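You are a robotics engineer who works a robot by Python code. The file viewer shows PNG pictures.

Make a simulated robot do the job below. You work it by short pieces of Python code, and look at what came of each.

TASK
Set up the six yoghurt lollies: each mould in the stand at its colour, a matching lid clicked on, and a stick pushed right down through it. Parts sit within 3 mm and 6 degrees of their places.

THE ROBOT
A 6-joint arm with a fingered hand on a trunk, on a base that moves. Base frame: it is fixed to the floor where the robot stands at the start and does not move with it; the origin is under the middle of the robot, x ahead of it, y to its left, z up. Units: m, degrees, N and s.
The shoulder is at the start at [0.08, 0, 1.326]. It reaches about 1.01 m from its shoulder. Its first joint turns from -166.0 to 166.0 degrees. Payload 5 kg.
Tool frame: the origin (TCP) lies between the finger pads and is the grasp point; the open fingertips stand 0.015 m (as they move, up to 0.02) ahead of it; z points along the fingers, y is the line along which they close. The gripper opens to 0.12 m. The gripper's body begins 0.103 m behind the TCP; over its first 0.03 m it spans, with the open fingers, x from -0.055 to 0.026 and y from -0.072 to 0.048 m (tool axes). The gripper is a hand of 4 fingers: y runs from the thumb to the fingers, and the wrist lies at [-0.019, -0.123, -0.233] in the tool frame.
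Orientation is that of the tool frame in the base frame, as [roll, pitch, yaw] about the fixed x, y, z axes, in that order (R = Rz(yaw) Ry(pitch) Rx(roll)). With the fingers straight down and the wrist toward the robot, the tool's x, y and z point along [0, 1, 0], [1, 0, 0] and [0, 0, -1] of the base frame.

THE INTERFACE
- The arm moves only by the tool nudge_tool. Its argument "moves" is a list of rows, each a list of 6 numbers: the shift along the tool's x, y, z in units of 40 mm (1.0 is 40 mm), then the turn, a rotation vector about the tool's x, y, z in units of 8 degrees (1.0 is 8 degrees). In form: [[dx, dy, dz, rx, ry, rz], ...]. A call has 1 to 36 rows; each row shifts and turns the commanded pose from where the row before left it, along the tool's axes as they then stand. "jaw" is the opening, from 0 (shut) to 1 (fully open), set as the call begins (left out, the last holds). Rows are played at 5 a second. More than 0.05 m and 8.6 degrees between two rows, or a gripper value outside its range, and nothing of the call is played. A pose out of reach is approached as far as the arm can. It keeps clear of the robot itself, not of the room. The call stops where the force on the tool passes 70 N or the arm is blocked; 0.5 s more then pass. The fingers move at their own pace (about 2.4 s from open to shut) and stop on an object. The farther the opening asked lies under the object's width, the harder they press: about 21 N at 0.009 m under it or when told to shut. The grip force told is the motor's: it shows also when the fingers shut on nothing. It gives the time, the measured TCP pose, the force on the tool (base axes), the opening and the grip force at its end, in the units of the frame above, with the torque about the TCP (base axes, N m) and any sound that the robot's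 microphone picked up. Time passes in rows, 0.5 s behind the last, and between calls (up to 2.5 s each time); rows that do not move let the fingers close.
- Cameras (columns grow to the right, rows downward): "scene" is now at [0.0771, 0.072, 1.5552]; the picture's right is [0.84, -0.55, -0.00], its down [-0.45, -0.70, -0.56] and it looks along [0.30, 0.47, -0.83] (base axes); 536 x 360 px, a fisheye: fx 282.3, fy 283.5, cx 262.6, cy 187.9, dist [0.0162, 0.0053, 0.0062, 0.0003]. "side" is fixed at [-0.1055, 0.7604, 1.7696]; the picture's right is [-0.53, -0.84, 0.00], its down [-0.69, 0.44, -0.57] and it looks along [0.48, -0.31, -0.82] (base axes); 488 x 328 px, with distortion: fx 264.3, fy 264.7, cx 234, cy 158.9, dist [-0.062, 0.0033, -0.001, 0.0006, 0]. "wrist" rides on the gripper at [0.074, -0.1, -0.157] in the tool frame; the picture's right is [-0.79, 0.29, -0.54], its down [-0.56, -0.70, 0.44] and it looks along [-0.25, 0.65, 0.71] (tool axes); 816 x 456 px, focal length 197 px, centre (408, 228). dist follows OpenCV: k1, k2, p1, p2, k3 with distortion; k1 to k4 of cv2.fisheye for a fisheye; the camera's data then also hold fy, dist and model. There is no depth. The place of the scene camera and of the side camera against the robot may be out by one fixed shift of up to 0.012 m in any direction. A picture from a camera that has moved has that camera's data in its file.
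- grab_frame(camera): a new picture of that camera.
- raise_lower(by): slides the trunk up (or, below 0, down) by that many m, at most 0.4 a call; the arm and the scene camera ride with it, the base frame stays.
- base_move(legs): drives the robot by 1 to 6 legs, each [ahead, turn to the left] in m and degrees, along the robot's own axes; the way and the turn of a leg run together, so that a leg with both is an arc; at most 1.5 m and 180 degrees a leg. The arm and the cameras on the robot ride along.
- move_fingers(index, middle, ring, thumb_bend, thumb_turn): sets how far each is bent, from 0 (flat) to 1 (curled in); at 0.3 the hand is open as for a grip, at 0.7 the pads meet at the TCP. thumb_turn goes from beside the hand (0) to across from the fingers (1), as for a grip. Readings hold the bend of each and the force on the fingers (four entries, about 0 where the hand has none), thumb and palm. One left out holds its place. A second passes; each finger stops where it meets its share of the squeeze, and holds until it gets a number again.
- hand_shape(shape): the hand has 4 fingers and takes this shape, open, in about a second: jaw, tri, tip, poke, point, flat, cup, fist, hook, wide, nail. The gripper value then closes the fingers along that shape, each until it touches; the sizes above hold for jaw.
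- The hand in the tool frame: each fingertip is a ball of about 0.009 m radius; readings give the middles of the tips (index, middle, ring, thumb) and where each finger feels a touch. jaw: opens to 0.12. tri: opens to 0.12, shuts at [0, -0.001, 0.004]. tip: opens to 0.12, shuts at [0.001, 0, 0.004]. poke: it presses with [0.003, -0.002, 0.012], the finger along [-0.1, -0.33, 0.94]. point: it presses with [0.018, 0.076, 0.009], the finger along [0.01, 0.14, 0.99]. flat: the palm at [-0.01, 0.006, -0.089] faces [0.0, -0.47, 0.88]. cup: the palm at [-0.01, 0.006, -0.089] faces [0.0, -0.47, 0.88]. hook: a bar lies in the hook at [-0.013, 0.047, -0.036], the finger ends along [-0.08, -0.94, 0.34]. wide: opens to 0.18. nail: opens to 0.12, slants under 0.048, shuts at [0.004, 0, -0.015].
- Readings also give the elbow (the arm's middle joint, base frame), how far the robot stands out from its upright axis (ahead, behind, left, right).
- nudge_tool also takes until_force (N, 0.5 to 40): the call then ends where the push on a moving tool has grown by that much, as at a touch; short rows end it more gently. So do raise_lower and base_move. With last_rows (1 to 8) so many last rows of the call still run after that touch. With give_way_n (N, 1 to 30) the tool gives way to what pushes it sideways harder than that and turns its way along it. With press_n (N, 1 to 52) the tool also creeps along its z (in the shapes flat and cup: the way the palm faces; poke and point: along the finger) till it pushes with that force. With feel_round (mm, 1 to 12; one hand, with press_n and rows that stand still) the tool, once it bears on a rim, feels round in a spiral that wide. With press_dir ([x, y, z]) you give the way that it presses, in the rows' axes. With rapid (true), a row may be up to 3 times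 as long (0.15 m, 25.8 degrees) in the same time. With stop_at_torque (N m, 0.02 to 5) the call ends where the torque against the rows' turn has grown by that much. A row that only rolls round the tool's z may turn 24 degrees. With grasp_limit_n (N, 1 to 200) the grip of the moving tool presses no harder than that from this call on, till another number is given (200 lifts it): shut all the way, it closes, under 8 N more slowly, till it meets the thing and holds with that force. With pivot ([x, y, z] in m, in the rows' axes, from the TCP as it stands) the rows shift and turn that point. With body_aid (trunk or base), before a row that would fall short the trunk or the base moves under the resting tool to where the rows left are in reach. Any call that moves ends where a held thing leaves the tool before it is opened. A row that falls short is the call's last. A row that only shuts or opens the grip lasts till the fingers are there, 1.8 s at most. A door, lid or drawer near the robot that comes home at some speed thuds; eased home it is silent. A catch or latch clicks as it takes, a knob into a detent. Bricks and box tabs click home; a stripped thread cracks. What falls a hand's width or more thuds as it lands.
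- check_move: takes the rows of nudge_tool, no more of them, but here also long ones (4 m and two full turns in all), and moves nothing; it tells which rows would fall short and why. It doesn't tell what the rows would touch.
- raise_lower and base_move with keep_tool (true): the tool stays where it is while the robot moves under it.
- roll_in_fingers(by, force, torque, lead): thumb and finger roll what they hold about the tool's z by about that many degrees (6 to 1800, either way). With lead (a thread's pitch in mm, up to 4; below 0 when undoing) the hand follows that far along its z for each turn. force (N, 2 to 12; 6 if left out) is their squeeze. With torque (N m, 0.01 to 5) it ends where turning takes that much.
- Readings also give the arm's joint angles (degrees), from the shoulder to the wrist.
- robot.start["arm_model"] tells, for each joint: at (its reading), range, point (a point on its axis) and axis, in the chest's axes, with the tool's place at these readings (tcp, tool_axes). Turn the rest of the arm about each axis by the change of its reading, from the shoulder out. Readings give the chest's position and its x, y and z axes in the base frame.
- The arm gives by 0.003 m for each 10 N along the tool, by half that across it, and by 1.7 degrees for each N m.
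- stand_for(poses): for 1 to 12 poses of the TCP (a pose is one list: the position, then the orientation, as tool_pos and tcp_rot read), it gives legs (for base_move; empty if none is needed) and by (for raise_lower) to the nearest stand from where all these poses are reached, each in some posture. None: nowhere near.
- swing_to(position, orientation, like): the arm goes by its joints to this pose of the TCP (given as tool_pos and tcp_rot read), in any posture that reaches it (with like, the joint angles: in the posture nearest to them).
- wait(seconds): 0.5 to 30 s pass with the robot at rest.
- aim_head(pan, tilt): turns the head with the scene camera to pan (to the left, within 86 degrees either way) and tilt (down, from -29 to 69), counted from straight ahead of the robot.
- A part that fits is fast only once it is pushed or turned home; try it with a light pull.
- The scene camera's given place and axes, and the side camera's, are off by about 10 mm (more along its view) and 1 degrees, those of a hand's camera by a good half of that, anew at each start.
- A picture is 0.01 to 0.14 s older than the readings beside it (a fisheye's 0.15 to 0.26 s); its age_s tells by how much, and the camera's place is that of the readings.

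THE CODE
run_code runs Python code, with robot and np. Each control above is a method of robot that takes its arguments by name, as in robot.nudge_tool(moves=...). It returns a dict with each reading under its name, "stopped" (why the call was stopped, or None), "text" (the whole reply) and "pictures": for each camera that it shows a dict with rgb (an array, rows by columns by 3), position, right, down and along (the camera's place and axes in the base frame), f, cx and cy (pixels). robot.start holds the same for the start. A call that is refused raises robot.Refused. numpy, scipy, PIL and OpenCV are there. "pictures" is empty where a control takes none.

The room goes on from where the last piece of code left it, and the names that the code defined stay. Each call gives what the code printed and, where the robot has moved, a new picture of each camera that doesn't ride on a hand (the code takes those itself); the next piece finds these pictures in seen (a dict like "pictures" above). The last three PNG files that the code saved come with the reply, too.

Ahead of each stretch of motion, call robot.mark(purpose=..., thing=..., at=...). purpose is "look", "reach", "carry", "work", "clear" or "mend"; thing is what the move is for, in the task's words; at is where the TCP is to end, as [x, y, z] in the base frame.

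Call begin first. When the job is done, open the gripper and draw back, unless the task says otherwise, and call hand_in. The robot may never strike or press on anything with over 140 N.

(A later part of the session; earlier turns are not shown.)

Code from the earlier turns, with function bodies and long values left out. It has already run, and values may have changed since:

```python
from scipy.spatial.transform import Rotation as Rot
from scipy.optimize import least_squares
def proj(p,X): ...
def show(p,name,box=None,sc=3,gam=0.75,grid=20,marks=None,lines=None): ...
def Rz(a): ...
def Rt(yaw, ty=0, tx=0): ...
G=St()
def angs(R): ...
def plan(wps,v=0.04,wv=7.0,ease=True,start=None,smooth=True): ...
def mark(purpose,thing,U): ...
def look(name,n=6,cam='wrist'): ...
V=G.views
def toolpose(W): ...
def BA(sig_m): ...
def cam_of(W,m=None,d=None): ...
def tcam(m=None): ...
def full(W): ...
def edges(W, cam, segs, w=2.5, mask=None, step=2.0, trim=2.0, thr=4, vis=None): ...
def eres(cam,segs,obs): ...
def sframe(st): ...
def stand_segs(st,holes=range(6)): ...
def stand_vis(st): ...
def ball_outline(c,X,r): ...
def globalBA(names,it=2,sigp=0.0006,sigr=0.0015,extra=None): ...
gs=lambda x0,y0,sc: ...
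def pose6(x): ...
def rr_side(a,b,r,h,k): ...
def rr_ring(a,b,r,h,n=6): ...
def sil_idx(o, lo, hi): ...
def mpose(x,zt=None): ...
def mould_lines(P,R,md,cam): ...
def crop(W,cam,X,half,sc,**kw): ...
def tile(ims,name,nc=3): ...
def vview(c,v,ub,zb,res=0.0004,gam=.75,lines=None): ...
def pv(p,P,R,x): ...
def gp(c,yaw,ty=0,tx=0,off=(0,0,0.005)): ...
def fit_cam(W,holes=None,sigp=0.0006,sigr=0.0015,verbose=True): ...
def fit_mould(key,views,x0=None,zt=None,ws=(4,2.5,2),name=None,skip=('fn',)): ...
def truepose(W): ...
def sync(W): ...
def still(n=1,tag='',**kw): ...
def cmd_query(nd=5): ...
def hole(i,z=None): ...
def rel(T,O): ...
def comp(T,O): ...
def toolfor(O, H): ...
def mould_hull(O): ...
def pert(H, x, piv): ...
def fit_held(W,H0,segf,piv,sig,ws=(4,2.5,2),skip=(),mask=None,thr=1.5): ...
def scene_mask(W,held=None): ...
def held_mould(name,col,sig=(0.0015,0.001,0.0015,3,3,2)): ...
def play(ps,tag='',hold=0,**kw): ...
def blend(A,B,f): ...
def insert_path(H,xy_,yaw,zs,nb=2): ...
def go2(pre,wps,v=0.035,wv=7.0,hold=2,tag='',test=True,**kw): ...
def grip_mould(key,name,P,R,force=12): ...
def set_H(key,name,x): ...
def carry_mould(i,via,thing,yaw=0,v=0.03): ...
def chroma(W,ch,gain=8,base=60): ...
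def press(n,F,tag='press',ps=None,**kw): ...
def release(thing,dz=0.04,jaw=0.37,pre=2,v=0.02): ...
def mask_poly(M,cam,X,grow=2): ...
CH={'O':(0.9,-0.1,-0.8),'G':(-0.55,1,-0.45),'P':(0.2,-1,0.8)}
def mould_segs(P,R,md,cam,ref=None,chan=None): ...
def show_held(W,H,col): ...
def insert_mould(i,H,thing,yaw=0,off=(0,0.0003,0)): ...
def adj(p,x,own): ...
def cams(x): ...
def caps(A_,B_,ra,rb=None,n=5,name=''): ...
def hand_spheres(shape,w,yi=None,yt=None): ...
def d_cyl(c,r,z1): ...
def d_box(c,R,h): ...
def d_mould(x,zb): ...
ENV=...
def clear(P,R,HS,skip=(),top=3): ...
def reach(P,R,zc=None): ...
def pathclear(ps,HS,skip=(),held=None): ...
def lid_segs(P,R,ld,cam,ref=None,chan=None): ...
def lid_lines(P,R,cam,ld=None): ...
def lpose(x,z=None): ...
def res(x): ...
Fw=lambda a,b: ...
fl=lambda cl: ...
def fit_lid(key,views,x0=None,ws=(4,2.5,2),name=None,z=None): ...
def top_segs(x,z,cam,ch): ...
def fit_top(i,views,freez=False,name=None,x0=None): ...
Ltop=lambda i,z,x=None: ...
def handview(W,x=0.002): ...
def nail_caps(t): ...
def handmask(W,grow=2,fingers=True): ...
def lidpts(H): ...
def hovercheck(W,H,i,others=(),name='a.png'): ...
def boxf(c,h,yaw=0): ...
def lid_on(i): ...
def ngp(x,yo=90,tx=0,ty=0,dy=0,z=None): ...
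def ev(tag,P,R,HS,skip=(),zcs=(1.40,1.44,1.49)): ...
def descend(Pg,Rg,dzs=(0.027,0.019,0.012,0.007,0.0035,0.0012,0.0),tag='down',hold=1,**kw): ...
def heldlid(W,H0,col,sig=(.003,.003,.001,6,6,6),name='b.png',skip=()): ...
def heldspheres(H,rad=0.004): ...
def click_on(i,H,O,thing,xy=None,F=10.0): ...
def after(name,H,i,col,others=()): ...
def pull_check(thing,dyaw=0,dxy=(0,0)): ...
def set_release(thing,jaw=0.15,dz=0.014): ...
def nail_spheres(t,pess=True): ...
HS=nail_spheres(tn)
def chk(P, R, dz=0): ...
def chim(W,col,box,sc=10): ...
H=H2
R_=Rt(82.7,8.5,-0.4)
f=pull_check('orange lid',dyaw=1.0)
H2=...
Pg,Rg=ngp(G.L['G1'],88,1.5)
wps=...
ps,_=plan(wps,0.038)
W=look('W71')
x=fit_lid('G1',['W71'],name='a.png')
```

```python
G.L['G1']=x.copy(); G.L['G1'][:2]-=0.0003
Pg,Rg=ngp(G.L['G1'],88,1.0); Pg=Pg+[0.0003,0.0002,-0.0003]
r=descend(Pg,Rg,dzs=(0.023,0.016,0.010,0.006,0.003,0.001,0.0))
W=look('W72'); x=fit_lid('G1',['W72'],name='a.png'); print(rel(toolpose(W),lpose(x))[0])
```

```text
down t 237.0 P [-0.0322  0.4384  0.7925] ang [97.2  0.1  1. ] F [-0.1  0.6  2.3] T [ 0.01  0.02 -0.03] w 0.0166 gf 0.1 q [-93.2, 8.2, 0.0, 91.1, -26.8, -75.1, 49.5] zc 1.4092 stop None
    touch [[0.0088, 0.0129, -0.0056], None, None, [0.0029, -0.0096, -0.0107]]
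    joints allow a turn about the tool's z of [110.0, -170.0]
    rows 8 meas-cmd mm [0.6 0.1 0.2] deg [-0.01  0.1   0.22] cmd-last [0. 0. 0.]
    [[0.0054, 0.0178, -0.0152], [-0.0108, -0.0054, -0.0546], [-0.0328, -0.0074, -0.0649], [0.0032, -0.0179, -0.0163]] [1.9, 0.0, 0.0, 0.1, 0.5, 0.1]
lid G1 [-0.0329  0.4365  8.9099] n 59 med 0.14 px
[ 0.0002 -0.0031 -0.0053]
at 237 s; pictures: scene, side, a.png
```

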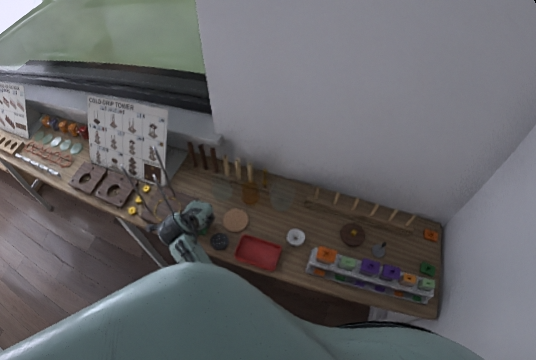

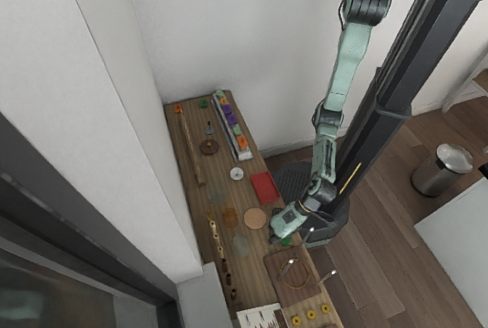

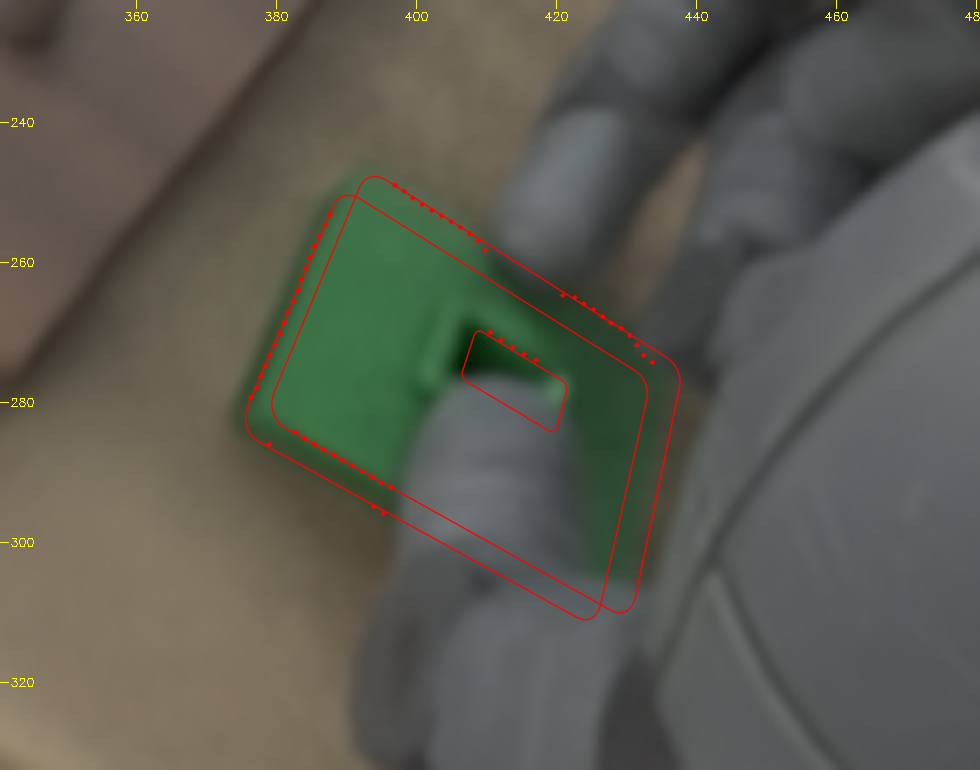

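```python
P,R=G.cmd
r=play([(P+[0,-0.0008,0],R),(P+[0,-0.0015,-0.0003],R)],'shut',hold=4,jaw=0.0,grasp_limit_n=6.5); print(r['fingertips'],r['finger forces'])
P,R=G.cmd
mark('carry','green lid',(hole(2)[0]+0.001,hole(2)[1]+0.001,0.876))
r=play([(P+[du,0,dz],R) for du,dz in ((0,0.003),(0.0005,0.008),(0.002,0.014))],'lift',hold=1); print(r['fingertips'],r['finger forces'])
W=look('W73'); H=heldlid(W,(np.array([0.001,-0.0015,-0.0055]),np.diag([-1.,1,-1])),'G')
```

```text
shut t 238.6 P [-0.0338  0.4358  0.7925] ang [97.2  0.1  1.2] F [-0.3  0.1  3. ] T [ 0.02 -0.01  0.  ] w 0.0078 gf 4.4 q [-93.5, 8.1, 0.0, 91.3, -26.9, -75.2, 49.7] zc 1.4092 stop None
    mean force [-0.31, -0.43, 3.41]
    touch [[0.0028, 0.0062, -0.008], None, None, [0.0026, -0.0098, -0.0096]]
    joints allow a turn about the tool's z of [110.0, -170.0]
    rows 6 meas-cmd mm [-0.9 -1.1  0.5] deg [-0.21  0.07  0.22] cmd-last [0. 0. 0.]
[[0.0049, 0.0106, -0.0149], [-0.0105, -0.0041, -0.0633], [-0.0333, -0.008, -0.0724], [0.0039, -0.0177, -0.017]] [5.8, 0.1, 0.0, 0.1, 5.6, 0.1]
lift t 239.5 P [-0.0306  0.4379  0.8059] ang [97.2 -0.   1.2] F [ 0.2 -0.1 -1.1] T [0.   0.03 0.  ] w 0.0062 gf 6.7 q [-93.2, 7.9, 0.0, 93.7, -26.4, -77.1, 48.4] zc 1.4092 stop None
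    touch [[0.0, 0.0031, -0.0076], None, None, [-0.001, -0.0112, -0.007]]
    joints allow a turn about the tool's z of [120.0, -180.0]
    rows 4 meas-cmd mm [ 0.3  1.1 -0.1] deg [-0.2  -0.02  0.22] cmd-last [0. 0. 0.]
[[0.0043, 0.01, -0.0137], [-0.0112, -0.0026, -0.0678], [-0.0329, -0.0061, -0.0761], [0.0039, -0.0165, -0.0172]] [5.4, 0.0, 0.0, 0.0, 5.7, 0.1]
held d mm [-1.4  1.   3.7] deg [ 3.9 -6.4 -1.3] sd [1.1 1.7 3.6] [3.3 1.8 1.2] n 47 med 0.11
H [-0.0004 -0.0005 -0.0018] world [-0.0302  0.4376  0.8072] [-4.7 -6.6  8.5]
at 240 s; pictures: scene, side, b.png
```

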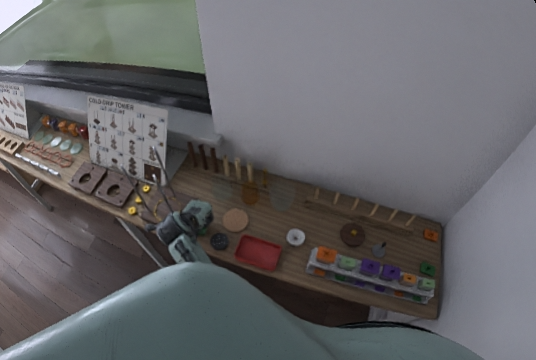

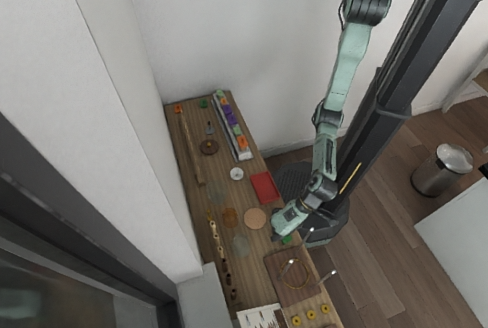

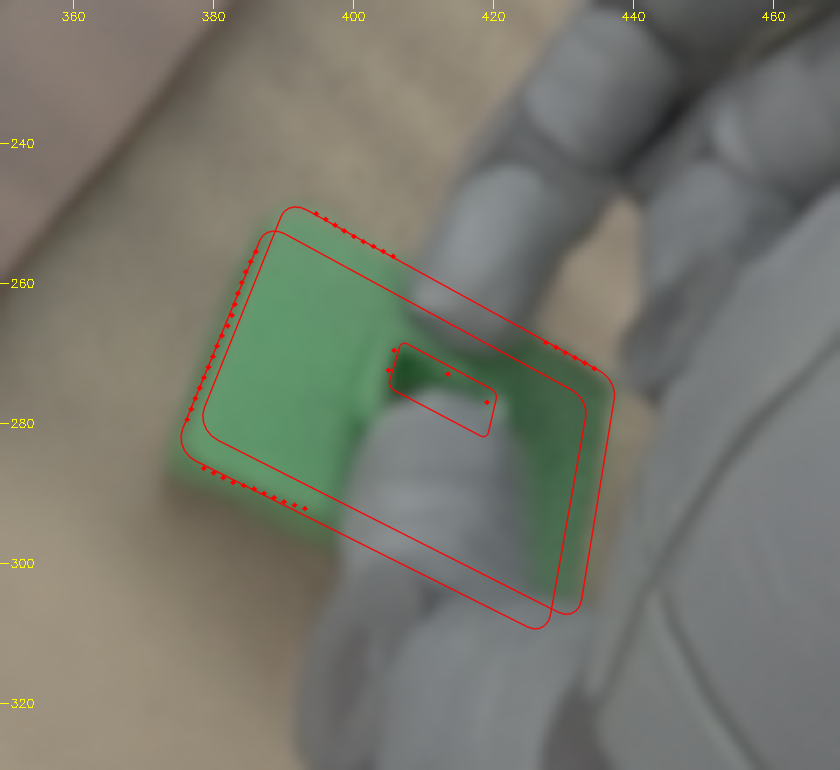

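```python
W=look('W74',n=12); ims=[]
for rx in (0,-6,6):
    H0=pert((np.array([0.001,-0.0035,-0.0045]),np.diag([-1.,1,-1])),np.array([0,0,0,rx,-3,0]),(0,0,0))
    Hh,ob=fit_held(W,H0,lambda P,R,c,ref:lid_segs(P,R,G.ld,c,ref,CH['G']),(0,0,0),np.array([.002,.0006,.001,8,8,6]),(2.5,2,2),thr=2)
    print(Hh[0],np.round(np.degrees(Rot.from_matrix(comp(toolpose(W),Hh)[1]).as_rotvec()),1))
    ims.append(show(W,None,(360,235,446,321),sc=7,gam=0.6,lines=lid_lines(*Hh,tcam()),marks=[o[1] for o in ob]))
tile(ims,'a.png',3)
tile([show(V[n],None,(360,235,446,321),sc=10,gam=0.6) for n in ('W72','W74')],'b.png',2)
```

```text
held d mm [-0.8  0.3  0.4] deg [-1.7 -2.  -2.1] sd [0.3 0.5 0.9] [1.1 1.8 1. ] n 60 med 0.25
[ 0.0002 -0.0032 -0.0041] [ 0.9 -4.9  9.3]
held d mm [-0.6  1.8  0.3] deg [12.  -4.2 -0.1] sd [0.4 0.6 1.1] [1.4 1.4 0.9] n 46 med 0.15
[ 0.0004 -0.0017 -0.0042] [-6.8 -7.5  7.8]
held d mm [-0.7  1.7  0.5] deg [-1.2 -4.  -0.7] sd [0.4 0.6 1.2] [1.5 1.6 0.8] n 47 med 0.16
[ 0.0003 -0.0018 -0.004 ] [-5.6 -7.3  7.7]
at 240 s; pictures: a.png, b.png
```

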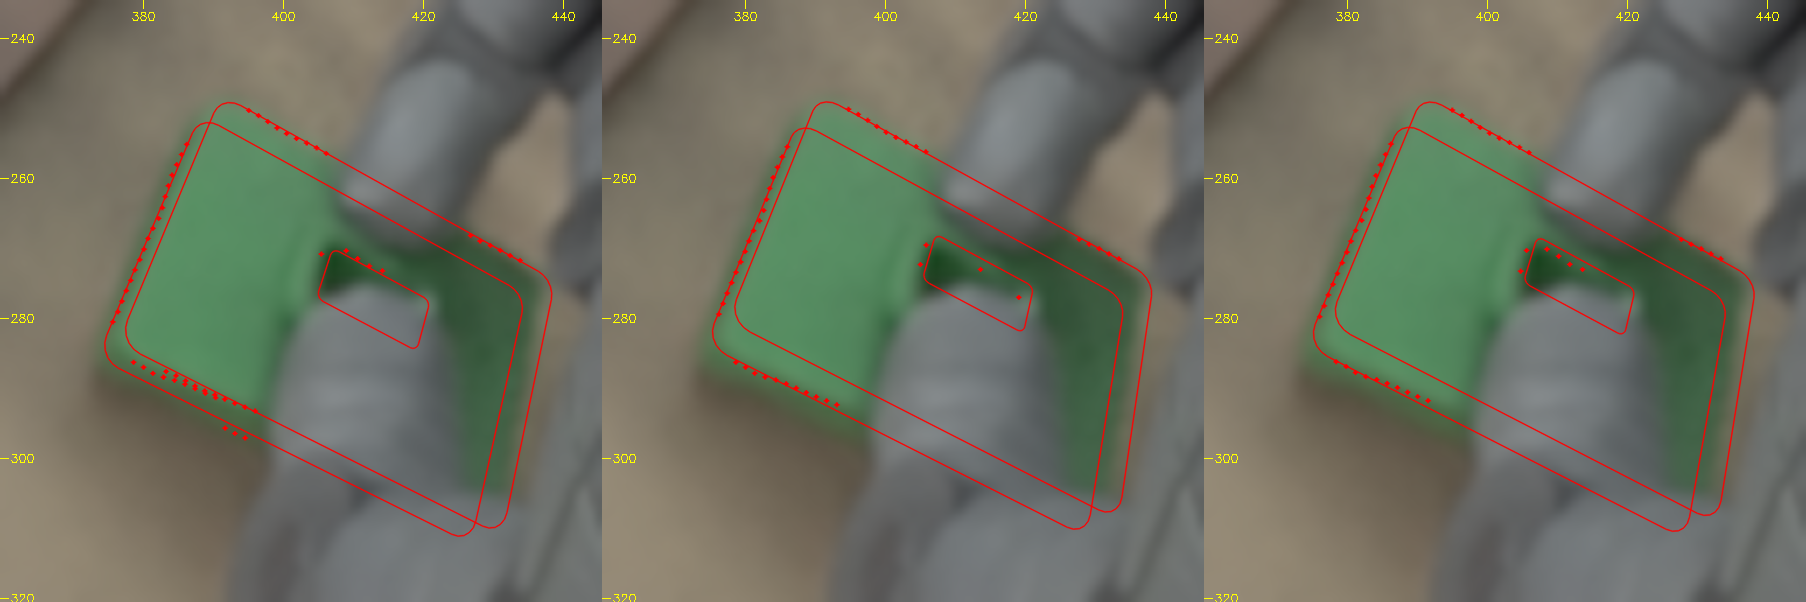

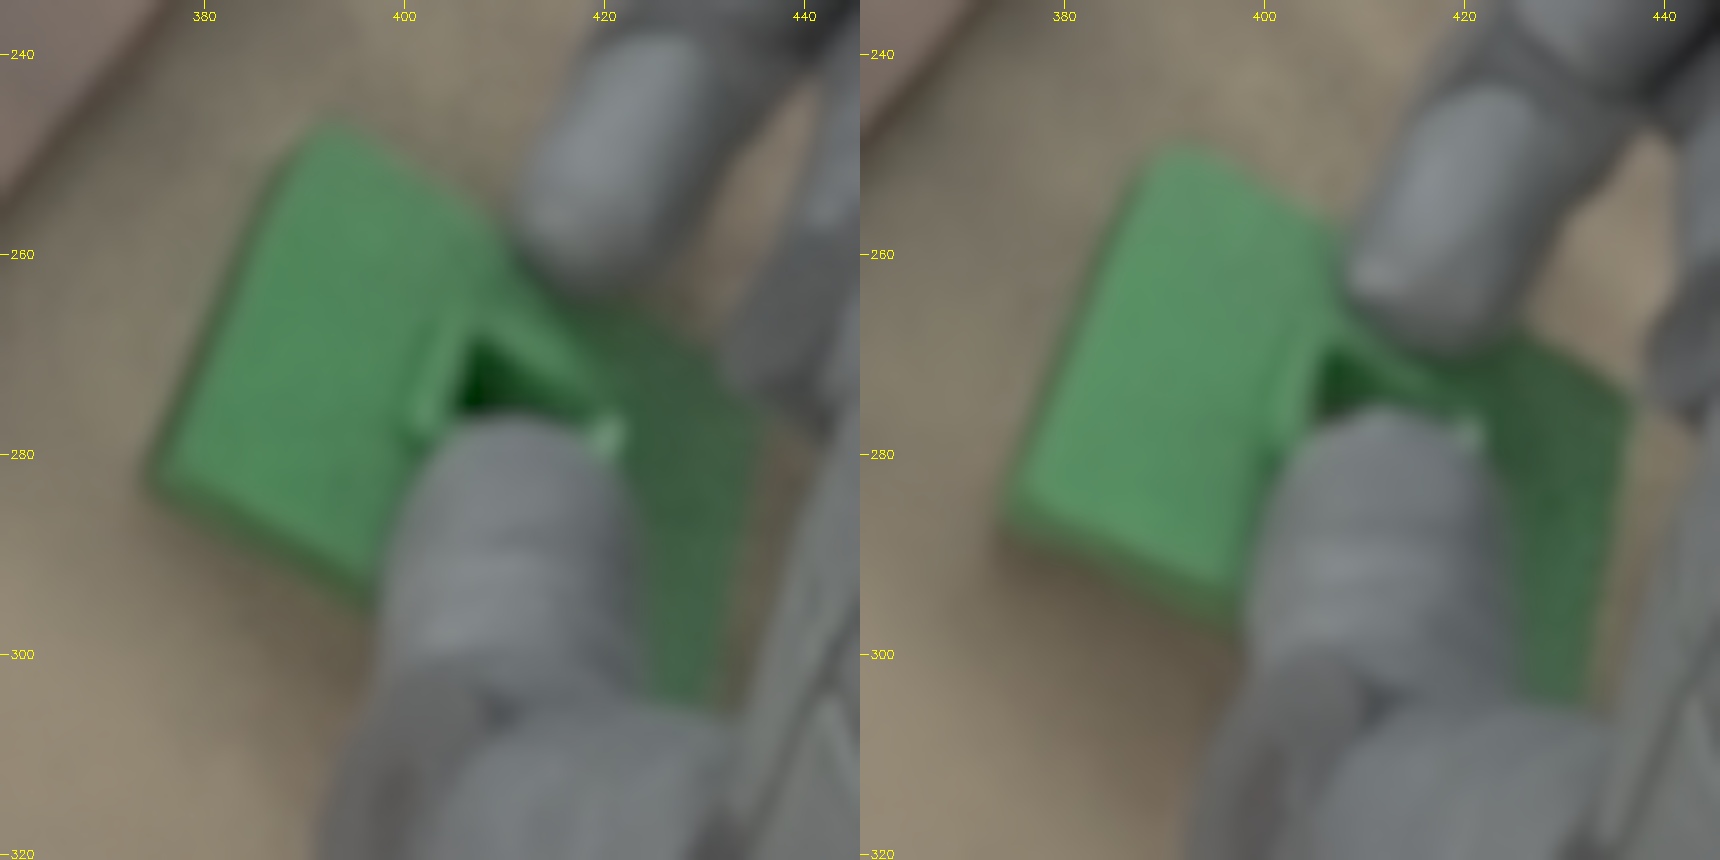

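```python
def normpic(W):
    Wn=dict(W); f=W['f32']; Wn['f32']=(f/(f.sum(2,keepdims=True)+20)*300).astype(np.float32); return Wn
def heldlid2(W,H0,col,sig=(.001,.001,.001,5,5,4),name='b.png',tn=True,ws=(3,2,2)):
    c=tcam(); x=np.zeros(6); M=handmask(W,1,False); Wn=normpic(W); sig=np.array(sig); sf=lambda P,R,ref:lid_segs(P,R,G.ld,c,ref,CH[col])
    for w in ws:
        ref=pert(H0,x,(0,0,0)); S=sf(*ref,None)
        ob=[o for o in edges(Wn,c,S,w=w,mask=M,thr=1.5,step=1.5) if S[o[0]][2]['k'] in('t','b')]
        ob+=[o for o in edges(W,c,S,w=1.5,mask=M,thr=2.5,step=2.0) if S[o[0]][2]['k'] in(('tn','c') if tn else ('c',))]
        f=lambda x:np.r_[eres(c,sf(*pert(H0,x,(0,0,0)),ref),ob)/0.6,x/sig]
        o=least_squares(f,x,x_scale=[1e-3]*3+[1]*3,loss='soft_l1',f_scale=0.8); x=o.x
    H=pert(H0,x,(0,0,0)); O=comp(toolpose(W),H)
    print('H',H[0],'d',np.round(x[:3]*1000,1),np.round(x[3:],1),'world',O[0],np.round(np.degrees(Rot.from_matrix(O[1]).as_rotvec()),1),'med %.2f'%(np.median(np.abs(o.fun[:-6]))*.6))
    if name: show(W,name,(355,228,450,323),sc=9,gam=0.6,lines=lid_lines(*H,c),marks=[o[1] for o in ob])
    return H
H0=pert((np.array([0.0003,-0.0036,-0.0042]),np.diag([-1.,1,-1])),np.array([0,0,0,-3,-4,-3]),(0,0,0))
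H=heldlid2(V['W74'],H0,'G',name='w.png'); G.H=H
P,R=G.cmd
T=toolfor((np.array([*hole(2)[:2],0.8945]),Rz(-0.6)),H); print(T[0],angs(T[1]),chk(T[0]-[0,0,0.022],T[1]))
wps=[(np.array([0.0,0.442,0.84]),R),(np.array([0.15,0.465,0.885]),blend(G.cmd,T,0.4)[1]),(np.array([0.36,0.475,0.908]),T[1]),(T[0]+[-0.012,0.003,0.012],T[1]),T]
ps,_=plan(wps,0.03); HS2=nail_spheres(G.r['fingertips']); print(pathclear(ps,HS2,skip=('lG1',))); print(pathclear(ps,heldspheres(H),skip=('lG1',)))
```

```text
H [ 0.0008 -0.0037 -0.0041] d [ 0.5 -0.1  0.1] [1.9 0.9 0.2] world [-0.031   0.4343  0.8096] [ 0.1 -2.9 10. ] med 0.10
[0.4526 0.4529 0.8903] [86.5054  2.991   1.1636] ok
[(18.3, 'm2', 'index', 19), (27.0, 'lid3', 'ring', 19), (28.9, 'col1', 'thumb', 16), (30.0, 'lid1', 'index', 17), (31.5, 'col3', 'ring', 19)]
[(9.6, 'm2', 'lid', 19), (13.6, 'lid1', 'lid', 19), (13.6, 'lid3', 'lid', 19), (15.8, 'col1', 'lid', 17), (19.2, 'm3', 'lid', 19)]
at 240 s; pictures: scene, side, w.png
```

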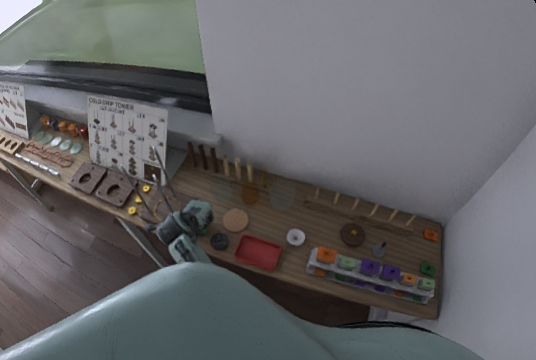

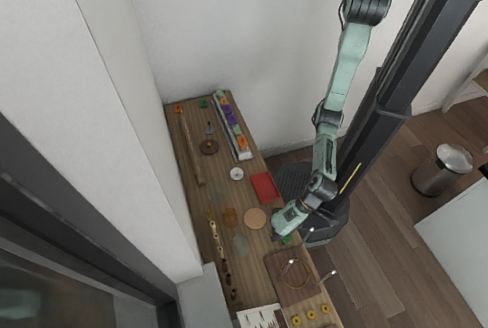

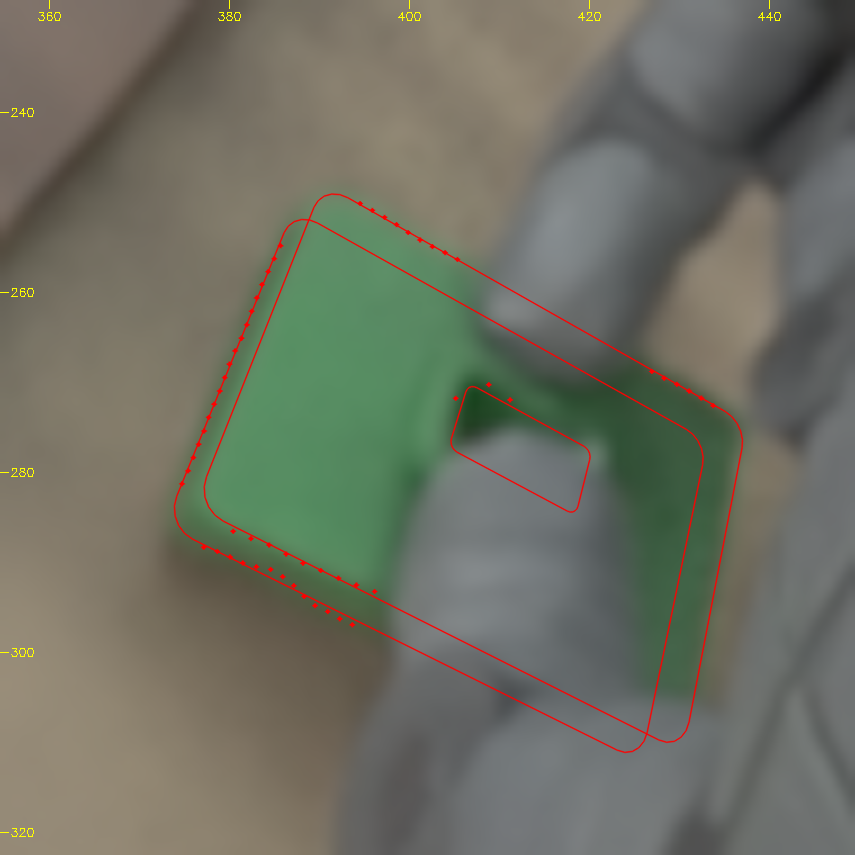

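```python
go2(0,wps,v=0.03,hold=2,tag='carry'); print(G.r['fingertips'],G.r['finger forces'])
W=look('W75',n=10); H2=heldlid2(W,H,'G',tn=False)
O=hovercheck(W,H2,2,())
```

```text
carry t 244.4 P [0.4534 0.4525 0.8926] ang [86.3  3.1  1.1] F [-0.2 -0.3 -0.2] T [-0.03 -0.01 -0.02] w 0.0052 gf 6.7 q [-13.8, -10.5, 0.0, 128.1, 14.4, -84.3, -16.7] zc 1.4092 stop None
    mean force [0.02, -0.32, 0.17]
    touch [[-0.0004, 0.0031, -0.0069], None, None, [-0.0001, -0.0109, -0.0061]]
    joints allow a turn about the tool's z of [80.0, -60.0]
    rows 22 meas-cmd mm [ 0.8 -0.4  2.3] deg [ 0.07  0.1  -0.21] cmd-last [0. 0. 0.]
[[0.0062, 0.0089, -0.0147], [-0.0108, -0.0034, -0.0685], [-0.033, -0.005, -0.0777], [0.0035, -0.0175, -0.0157]] [5.7, 0.0, 0.0, 0.0, 5.7, 0.0]
H [ 0.0006 -0.0023 -0.0035] d [-0.2  1.4  0.6] [ 1.1 -3.9  2.2] world [0.4528 0.4506 0.8949] [-1.4 -3.8 -2.9] med 0.25
cam fit n 94 rms 0.31 d [-0.3  0.4 -0.2  0.3 -0.2  1.8]
lid world [0.4525 0.4509 0.8947] rot [-1.4 -3.8 -2.8]  true-cmd mm [0.5 0.2 0.9]
at 244 s; pictures: scene, side, b.png, a.png
```

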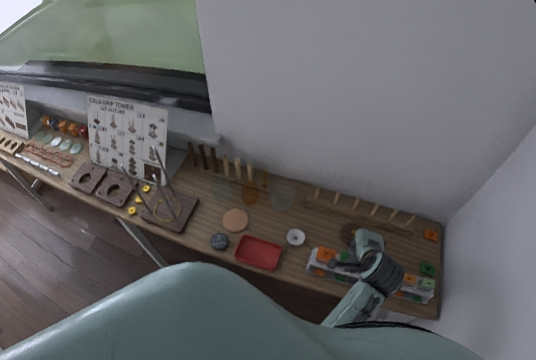

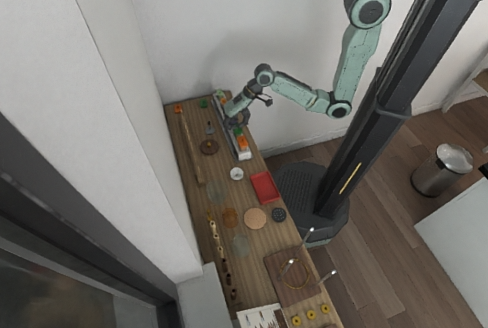

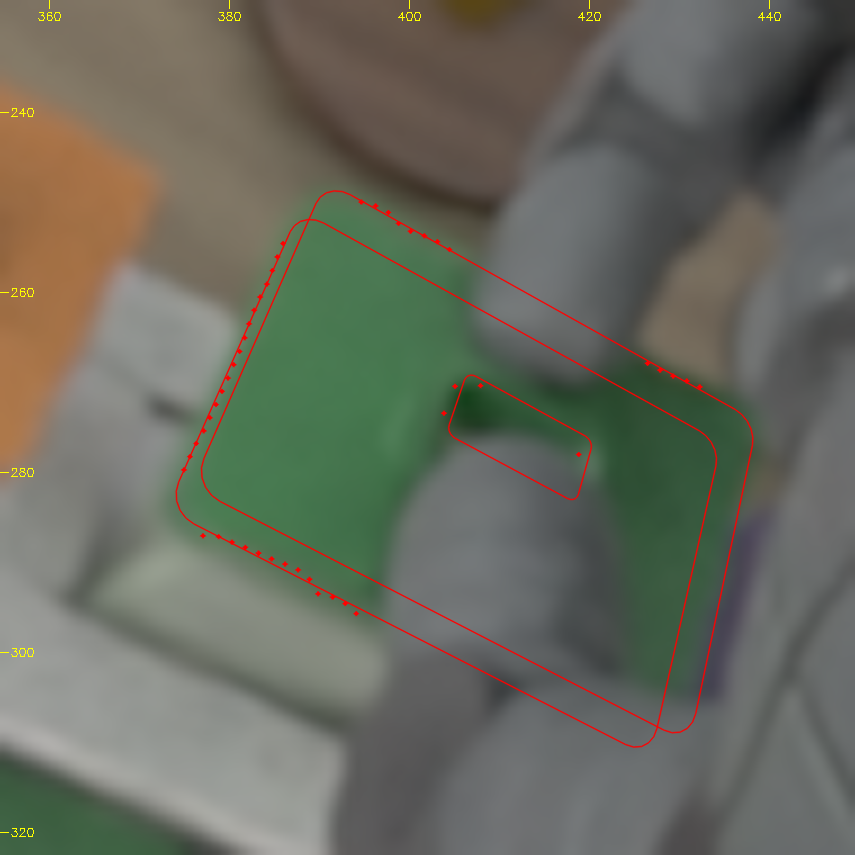

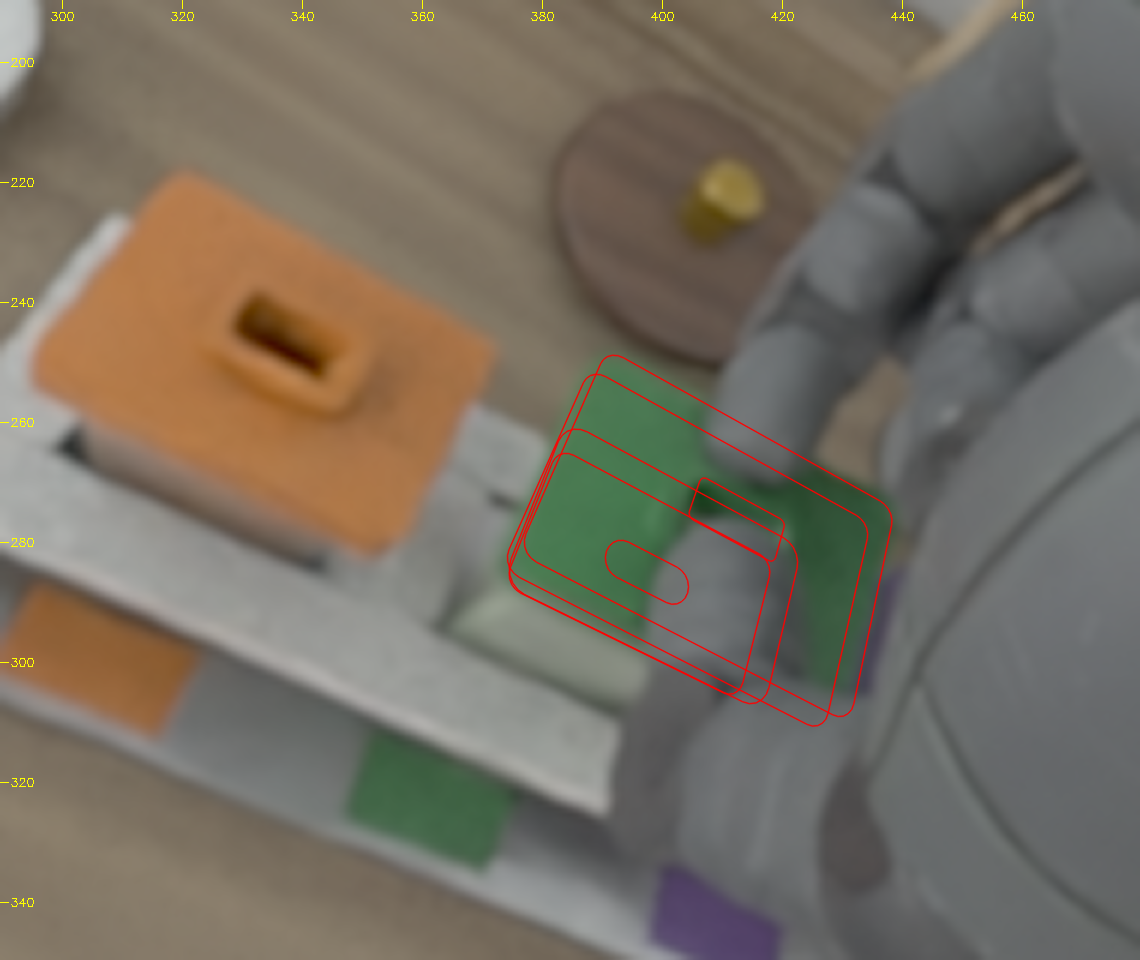

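```python
H=blend(G.H,H2,0.25); G.H=H; O=comp(truepose(W),H); print(O[0])
x=fit_top(2,['W58','W59']); G.M[2]=x[:3].copy()
r=click_on(2,H,O,'green lid',F=9.0)
W=look('W76',n=10); H2=heldlid2(W,H,'G',tn=False); O=hovercheck(W,H2,2,())
```

```text
[0.4524 0.4499 0.8952]
mould 2 top [ 0.4531  0.4489 -0.9433  0.8715] off mm [ 1.3 -0.5] dz 0.0 n 128 med 0.22
lower t 245.3 P [0.4536 0.4537 0.8826] ang [86.8  3.8  0.8] F [-0.5  0.3 -0.1] T [-0.02 -0.   -0.02] w 0.0053 gf 5.7 q [-12.9, -11.0, 0.0, 126.8, 15.8, -82.8, -18.1] zc 1.4092 stop None
    touch [[0.0, 0.0033, -0.0082], None, None, [-0.0013, -0.0113, -0.0059]]
    joints allow a turn about the tool's z of [80.0, -70.0]
    rows 3 meas-cmd mm [0.1 1.7 0.7] deg [ 0.04 -0.19 -0.08] cmd-last [0. 0. 0.]
press t 247.0 P [0.4544 0.4514 0.8759] ang [86.9  3.7  0.6] F [ 1.3 -0.5  9.1] T [-0.06  0.04 -0.02] w 0.0071 gf 6.5 q [-12.8, -11.2, 0.0, 125.9, 15.9, -81.7, -18.5] zc 1.4088 stop None
    mean force [0.94, -0.71, 6.46]
    touch [[0.0015, 0.0041, -0.0078], None, None, [0.0006, -0.0105, -0.0082]]
    joints allow a turn about the tool's z of [90.0, -70.0]
    heard snap
    rows 8 meas-cmd mm [ 0.8 -0.7  2.8] deg [ 0.22 -0.34 -0.  ] cmd-last [ 0.1  0.2 -8.9]
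     [[0.0062, 0.0105, -0.0148], [-0.0108, -0.0034, -0.0685], [-0.033, -0.005, -0.0777], [0.0028, -0.0173, -0.0176]] [[0.0015, 0.0041, -0.0078], None, None, [0.0006, -0.0105, -0.0082]] [8.1, 0.1, 0.1, 0.0, 11.1, 0.1]
H [ 0.0003 -0.0028 -0.004 ] d [-0.4  0.5 -0.1] [ 2.9 -4.   0.9] world [0.4541 0.4494 0.8804] [-3.  -4.2 -1.5] med 0.07
cam fit n 98 rms 0.27 d [-0.2  0.6  0.3  0.2 -0.6 -0. ]
lid world [0.4539 0.45   0.8807] rot [-3.  -4.2 -1.5]  true-cmd mm [0.5 0.6 3.5]
at 247 s; pictures: scene, side, b.png, a.png
```

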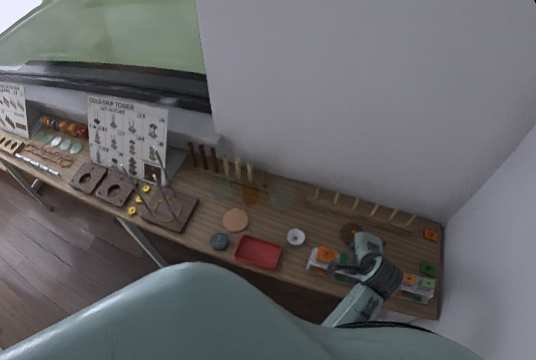

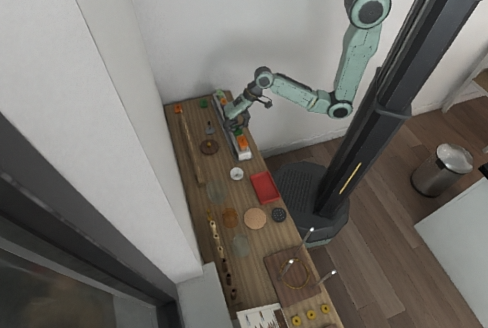

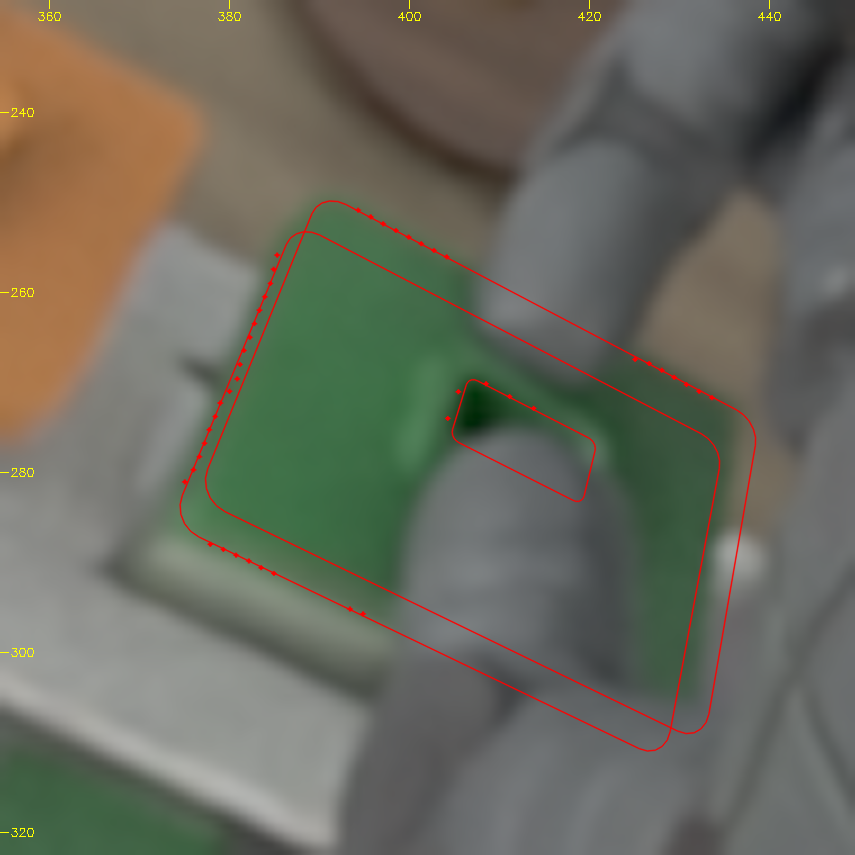

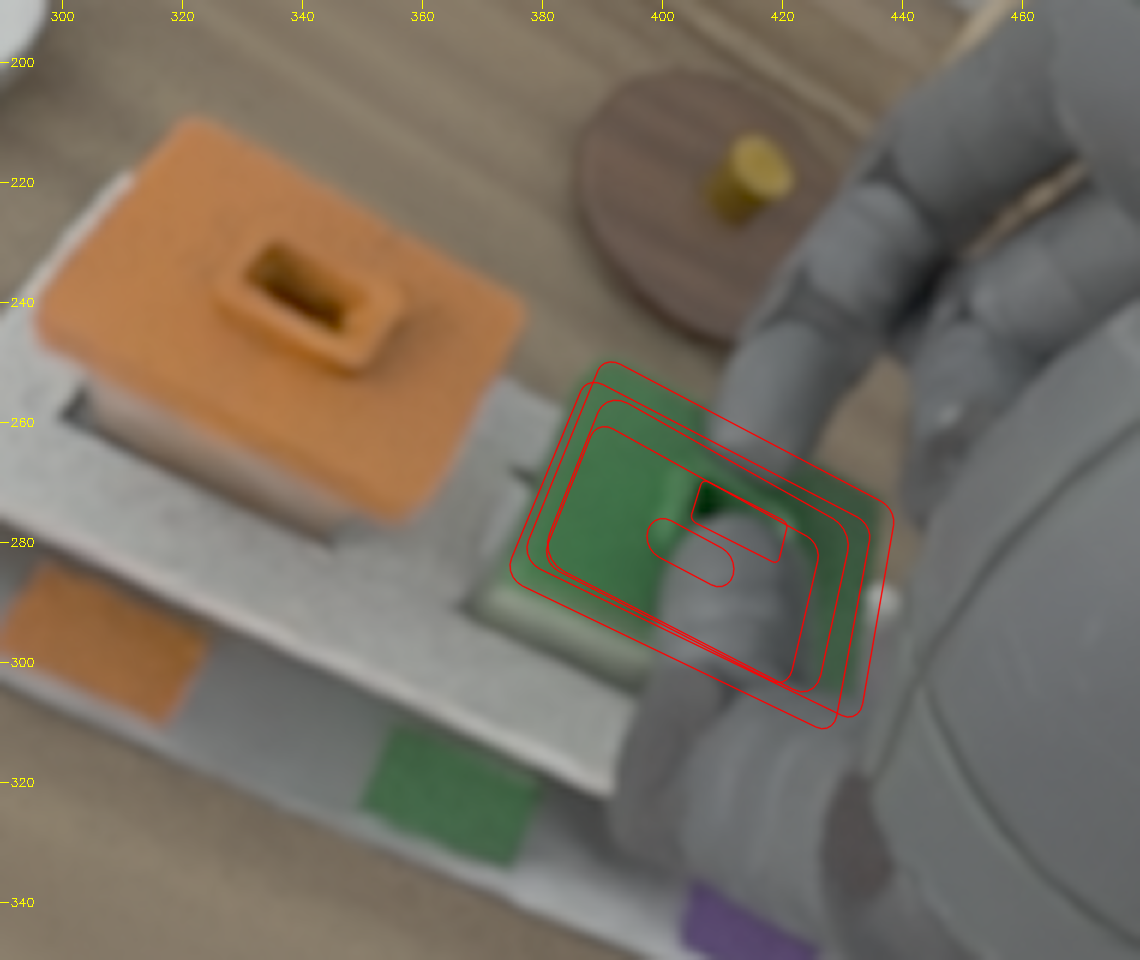

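```python
f=pull_check('green lid',dyaw=0.5,dxy=(-0.0012,0))
if f<-0.45:
    set_release('green lid',jaw=0.15)
    W=look('W77',n=10); scene_mask(W); fit_cam(W); x=fit_lid('G1',['W77'],x0=[0.4525,0.4494,-1],z=G.lidz,name='a.png'); print((x[:2]-hole(2)[:2])*1000)
else:
    W=look('W77'); H2=heldlid(W,H,'G',sig=(.001,.001,.001,4,4,4),skip=('tn',)); O=hovercheck(W,H2,2,())
```

```text
pull t 248.5 P [0.4531 0.4524 0.8798] ang [87.4  4.3  0.7] F [ 0.5 -0.6 -1. ] T [-0.02  0.01 -0.01] w 0.0058 gf 6.3 q [-12.5, -10.9, 0.0, 126.4, 16.6, -82.9, -18.7] zc 1.4093 stop None
    mean force [-0.19, -0.37, -0.81]
    touch [[0.0001, 0.0032, -0.0067], None, None, [-0.0009, -0.0095, -0.007]]
    joints allow a turn about the tool's z of [90.0, -70.0]
    rows 7 meas-cmd mm [ 0.7  0.2 -0.6] deg [0.15 0.26 0.  ] cmd-last [0. 0. 0.]
PULL force -0.81 [[0.0058, 0.0098, -0.0147], [-0.0108, -0.0034, -0.0685], [-0.033, -0.005, -0.0777], [0.0034, -0.0162, -0.016]]
set t 249.2 P [0.4535 0.4523 0.8772] ang [87.4  4.1  0.8] F [-0.1  0.2  3.3] T [-0.06 -0.01  0.03] w 0.0062 gf 6.4 q [-12.6, -11.0, 0.0, 126.0, 16.6, -82.3, -18.8] zc 1.4094 stop None
    touch [[0.0, 0.0045, -0.0071], None, None, [-0.0006, -0.01, -0.0071]]
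    joints allow a turn about the tool's z of [90.0, -70.0]
    rows 2 meas-cmd mm [1.2 0.1 1.3] deg [0.04 0.07 0.01] cmd-last [0. 0. 0.]
release t 251.5 P [0.4526 0.4518 0.8894] ang [87.4  4.   0.8] F [-0.7 -0.6 -0.1] T [-0.01  0.01 -0.01] w 0.0182 gf 0.0 q [-12.7, -10.6, 0.0, 127.8, 16.4, -84.3, -18.1] zc 1.4093 stop None
    joints allow a turn about the tool's z of [80.0, -60.0]
    rows 6 meas-cmd mm [ 0.2 -0.3 -0.5] deg [ 0.03 -0.03  0.01] cmd-last [0. 0. 0.]
cam fit n 93 rms 0.27 d [-1.1  0.3 -0.3  0.2  0.6 -1. ]
lid G1 [ 0.453   0.4507 -0.2042] n 78 med 0.26 px
[1.2284 1.292 ]
at 252 s; pictures: scene, side, a.png
```

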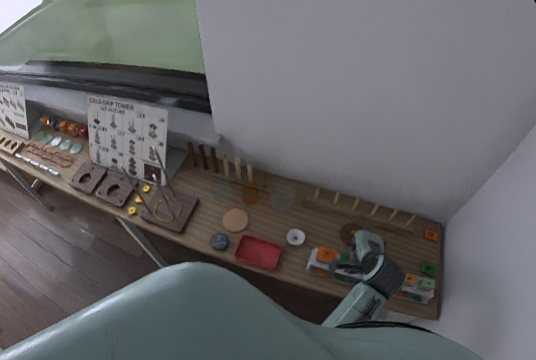

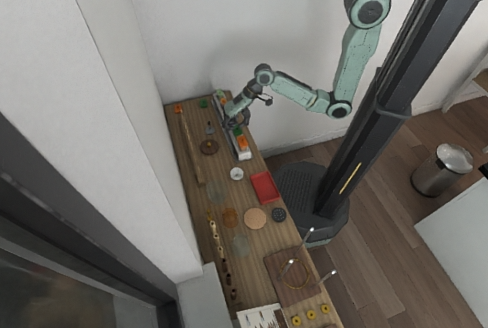

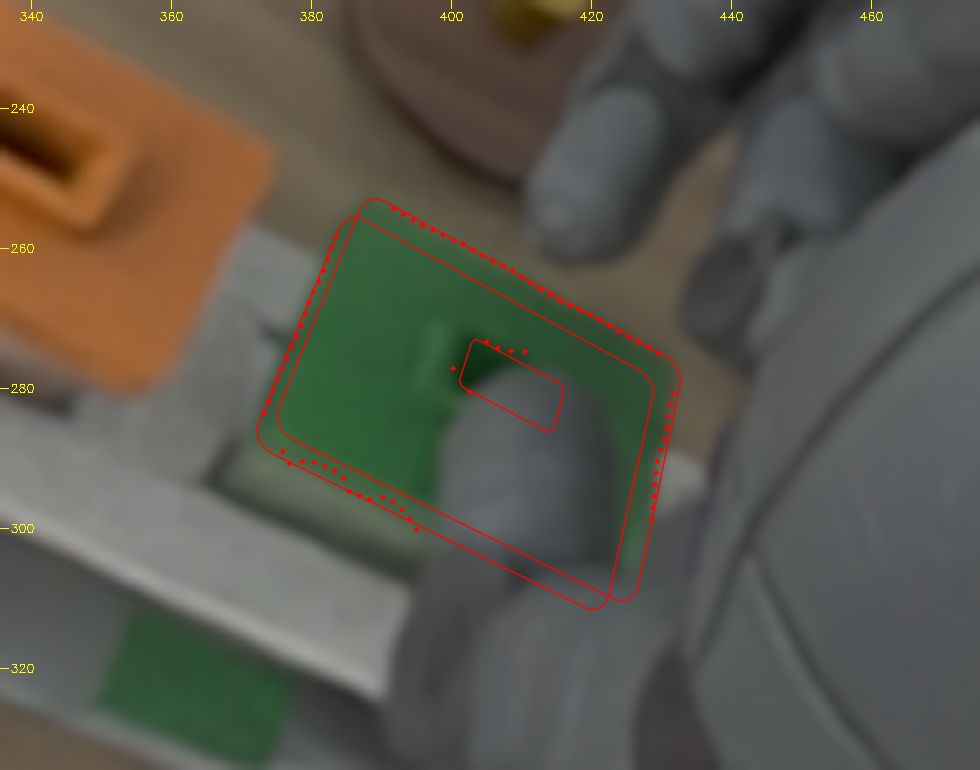

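```python
G.M[2]=x.copy(); del ENV['lG1']; lid_on(2)
ims=[]
for n in ('W39','W43','W52','W53','W61','W77'):
    W=V[n]; c=cam_of(W)
    L=[proj(c,np.array([[u,0.748,z] for z in np.linspace(0.79,1.2,8)])) for u in (0.825,0.839)]
    ims.append(show(W,None,(500,100,816,320),sc=2,gam=1.0,lines=L)); print(n,c['position'])
tile(ims,'a.png',3)
ims=[]
for n in ('W39','W43','W52','W53','W61','W77'):
    W=dict(V[n]); f=W['f32']; m=np.median(f[120:160,650:800]); W['f32']=np.clip((f-m)*4+128,0,255); ims.append(show(W,None,(500,100,816,320),sc=2,gam=1.0))
tile(ims,'b.png',3)
```

```text
W39 [0.5864 0.4432 1.0018]
W43 [0.5907 0.4503 0.9446]
W52 [0.5191 0.3618 1.0432]
W53 [0.2874 0.4784 0.9842]
W61 [0.3143 0.4836 0.9611]
W77 [0.3849 0.3693 1.0472]
at 252 s; pictures: a.png, b.png
```

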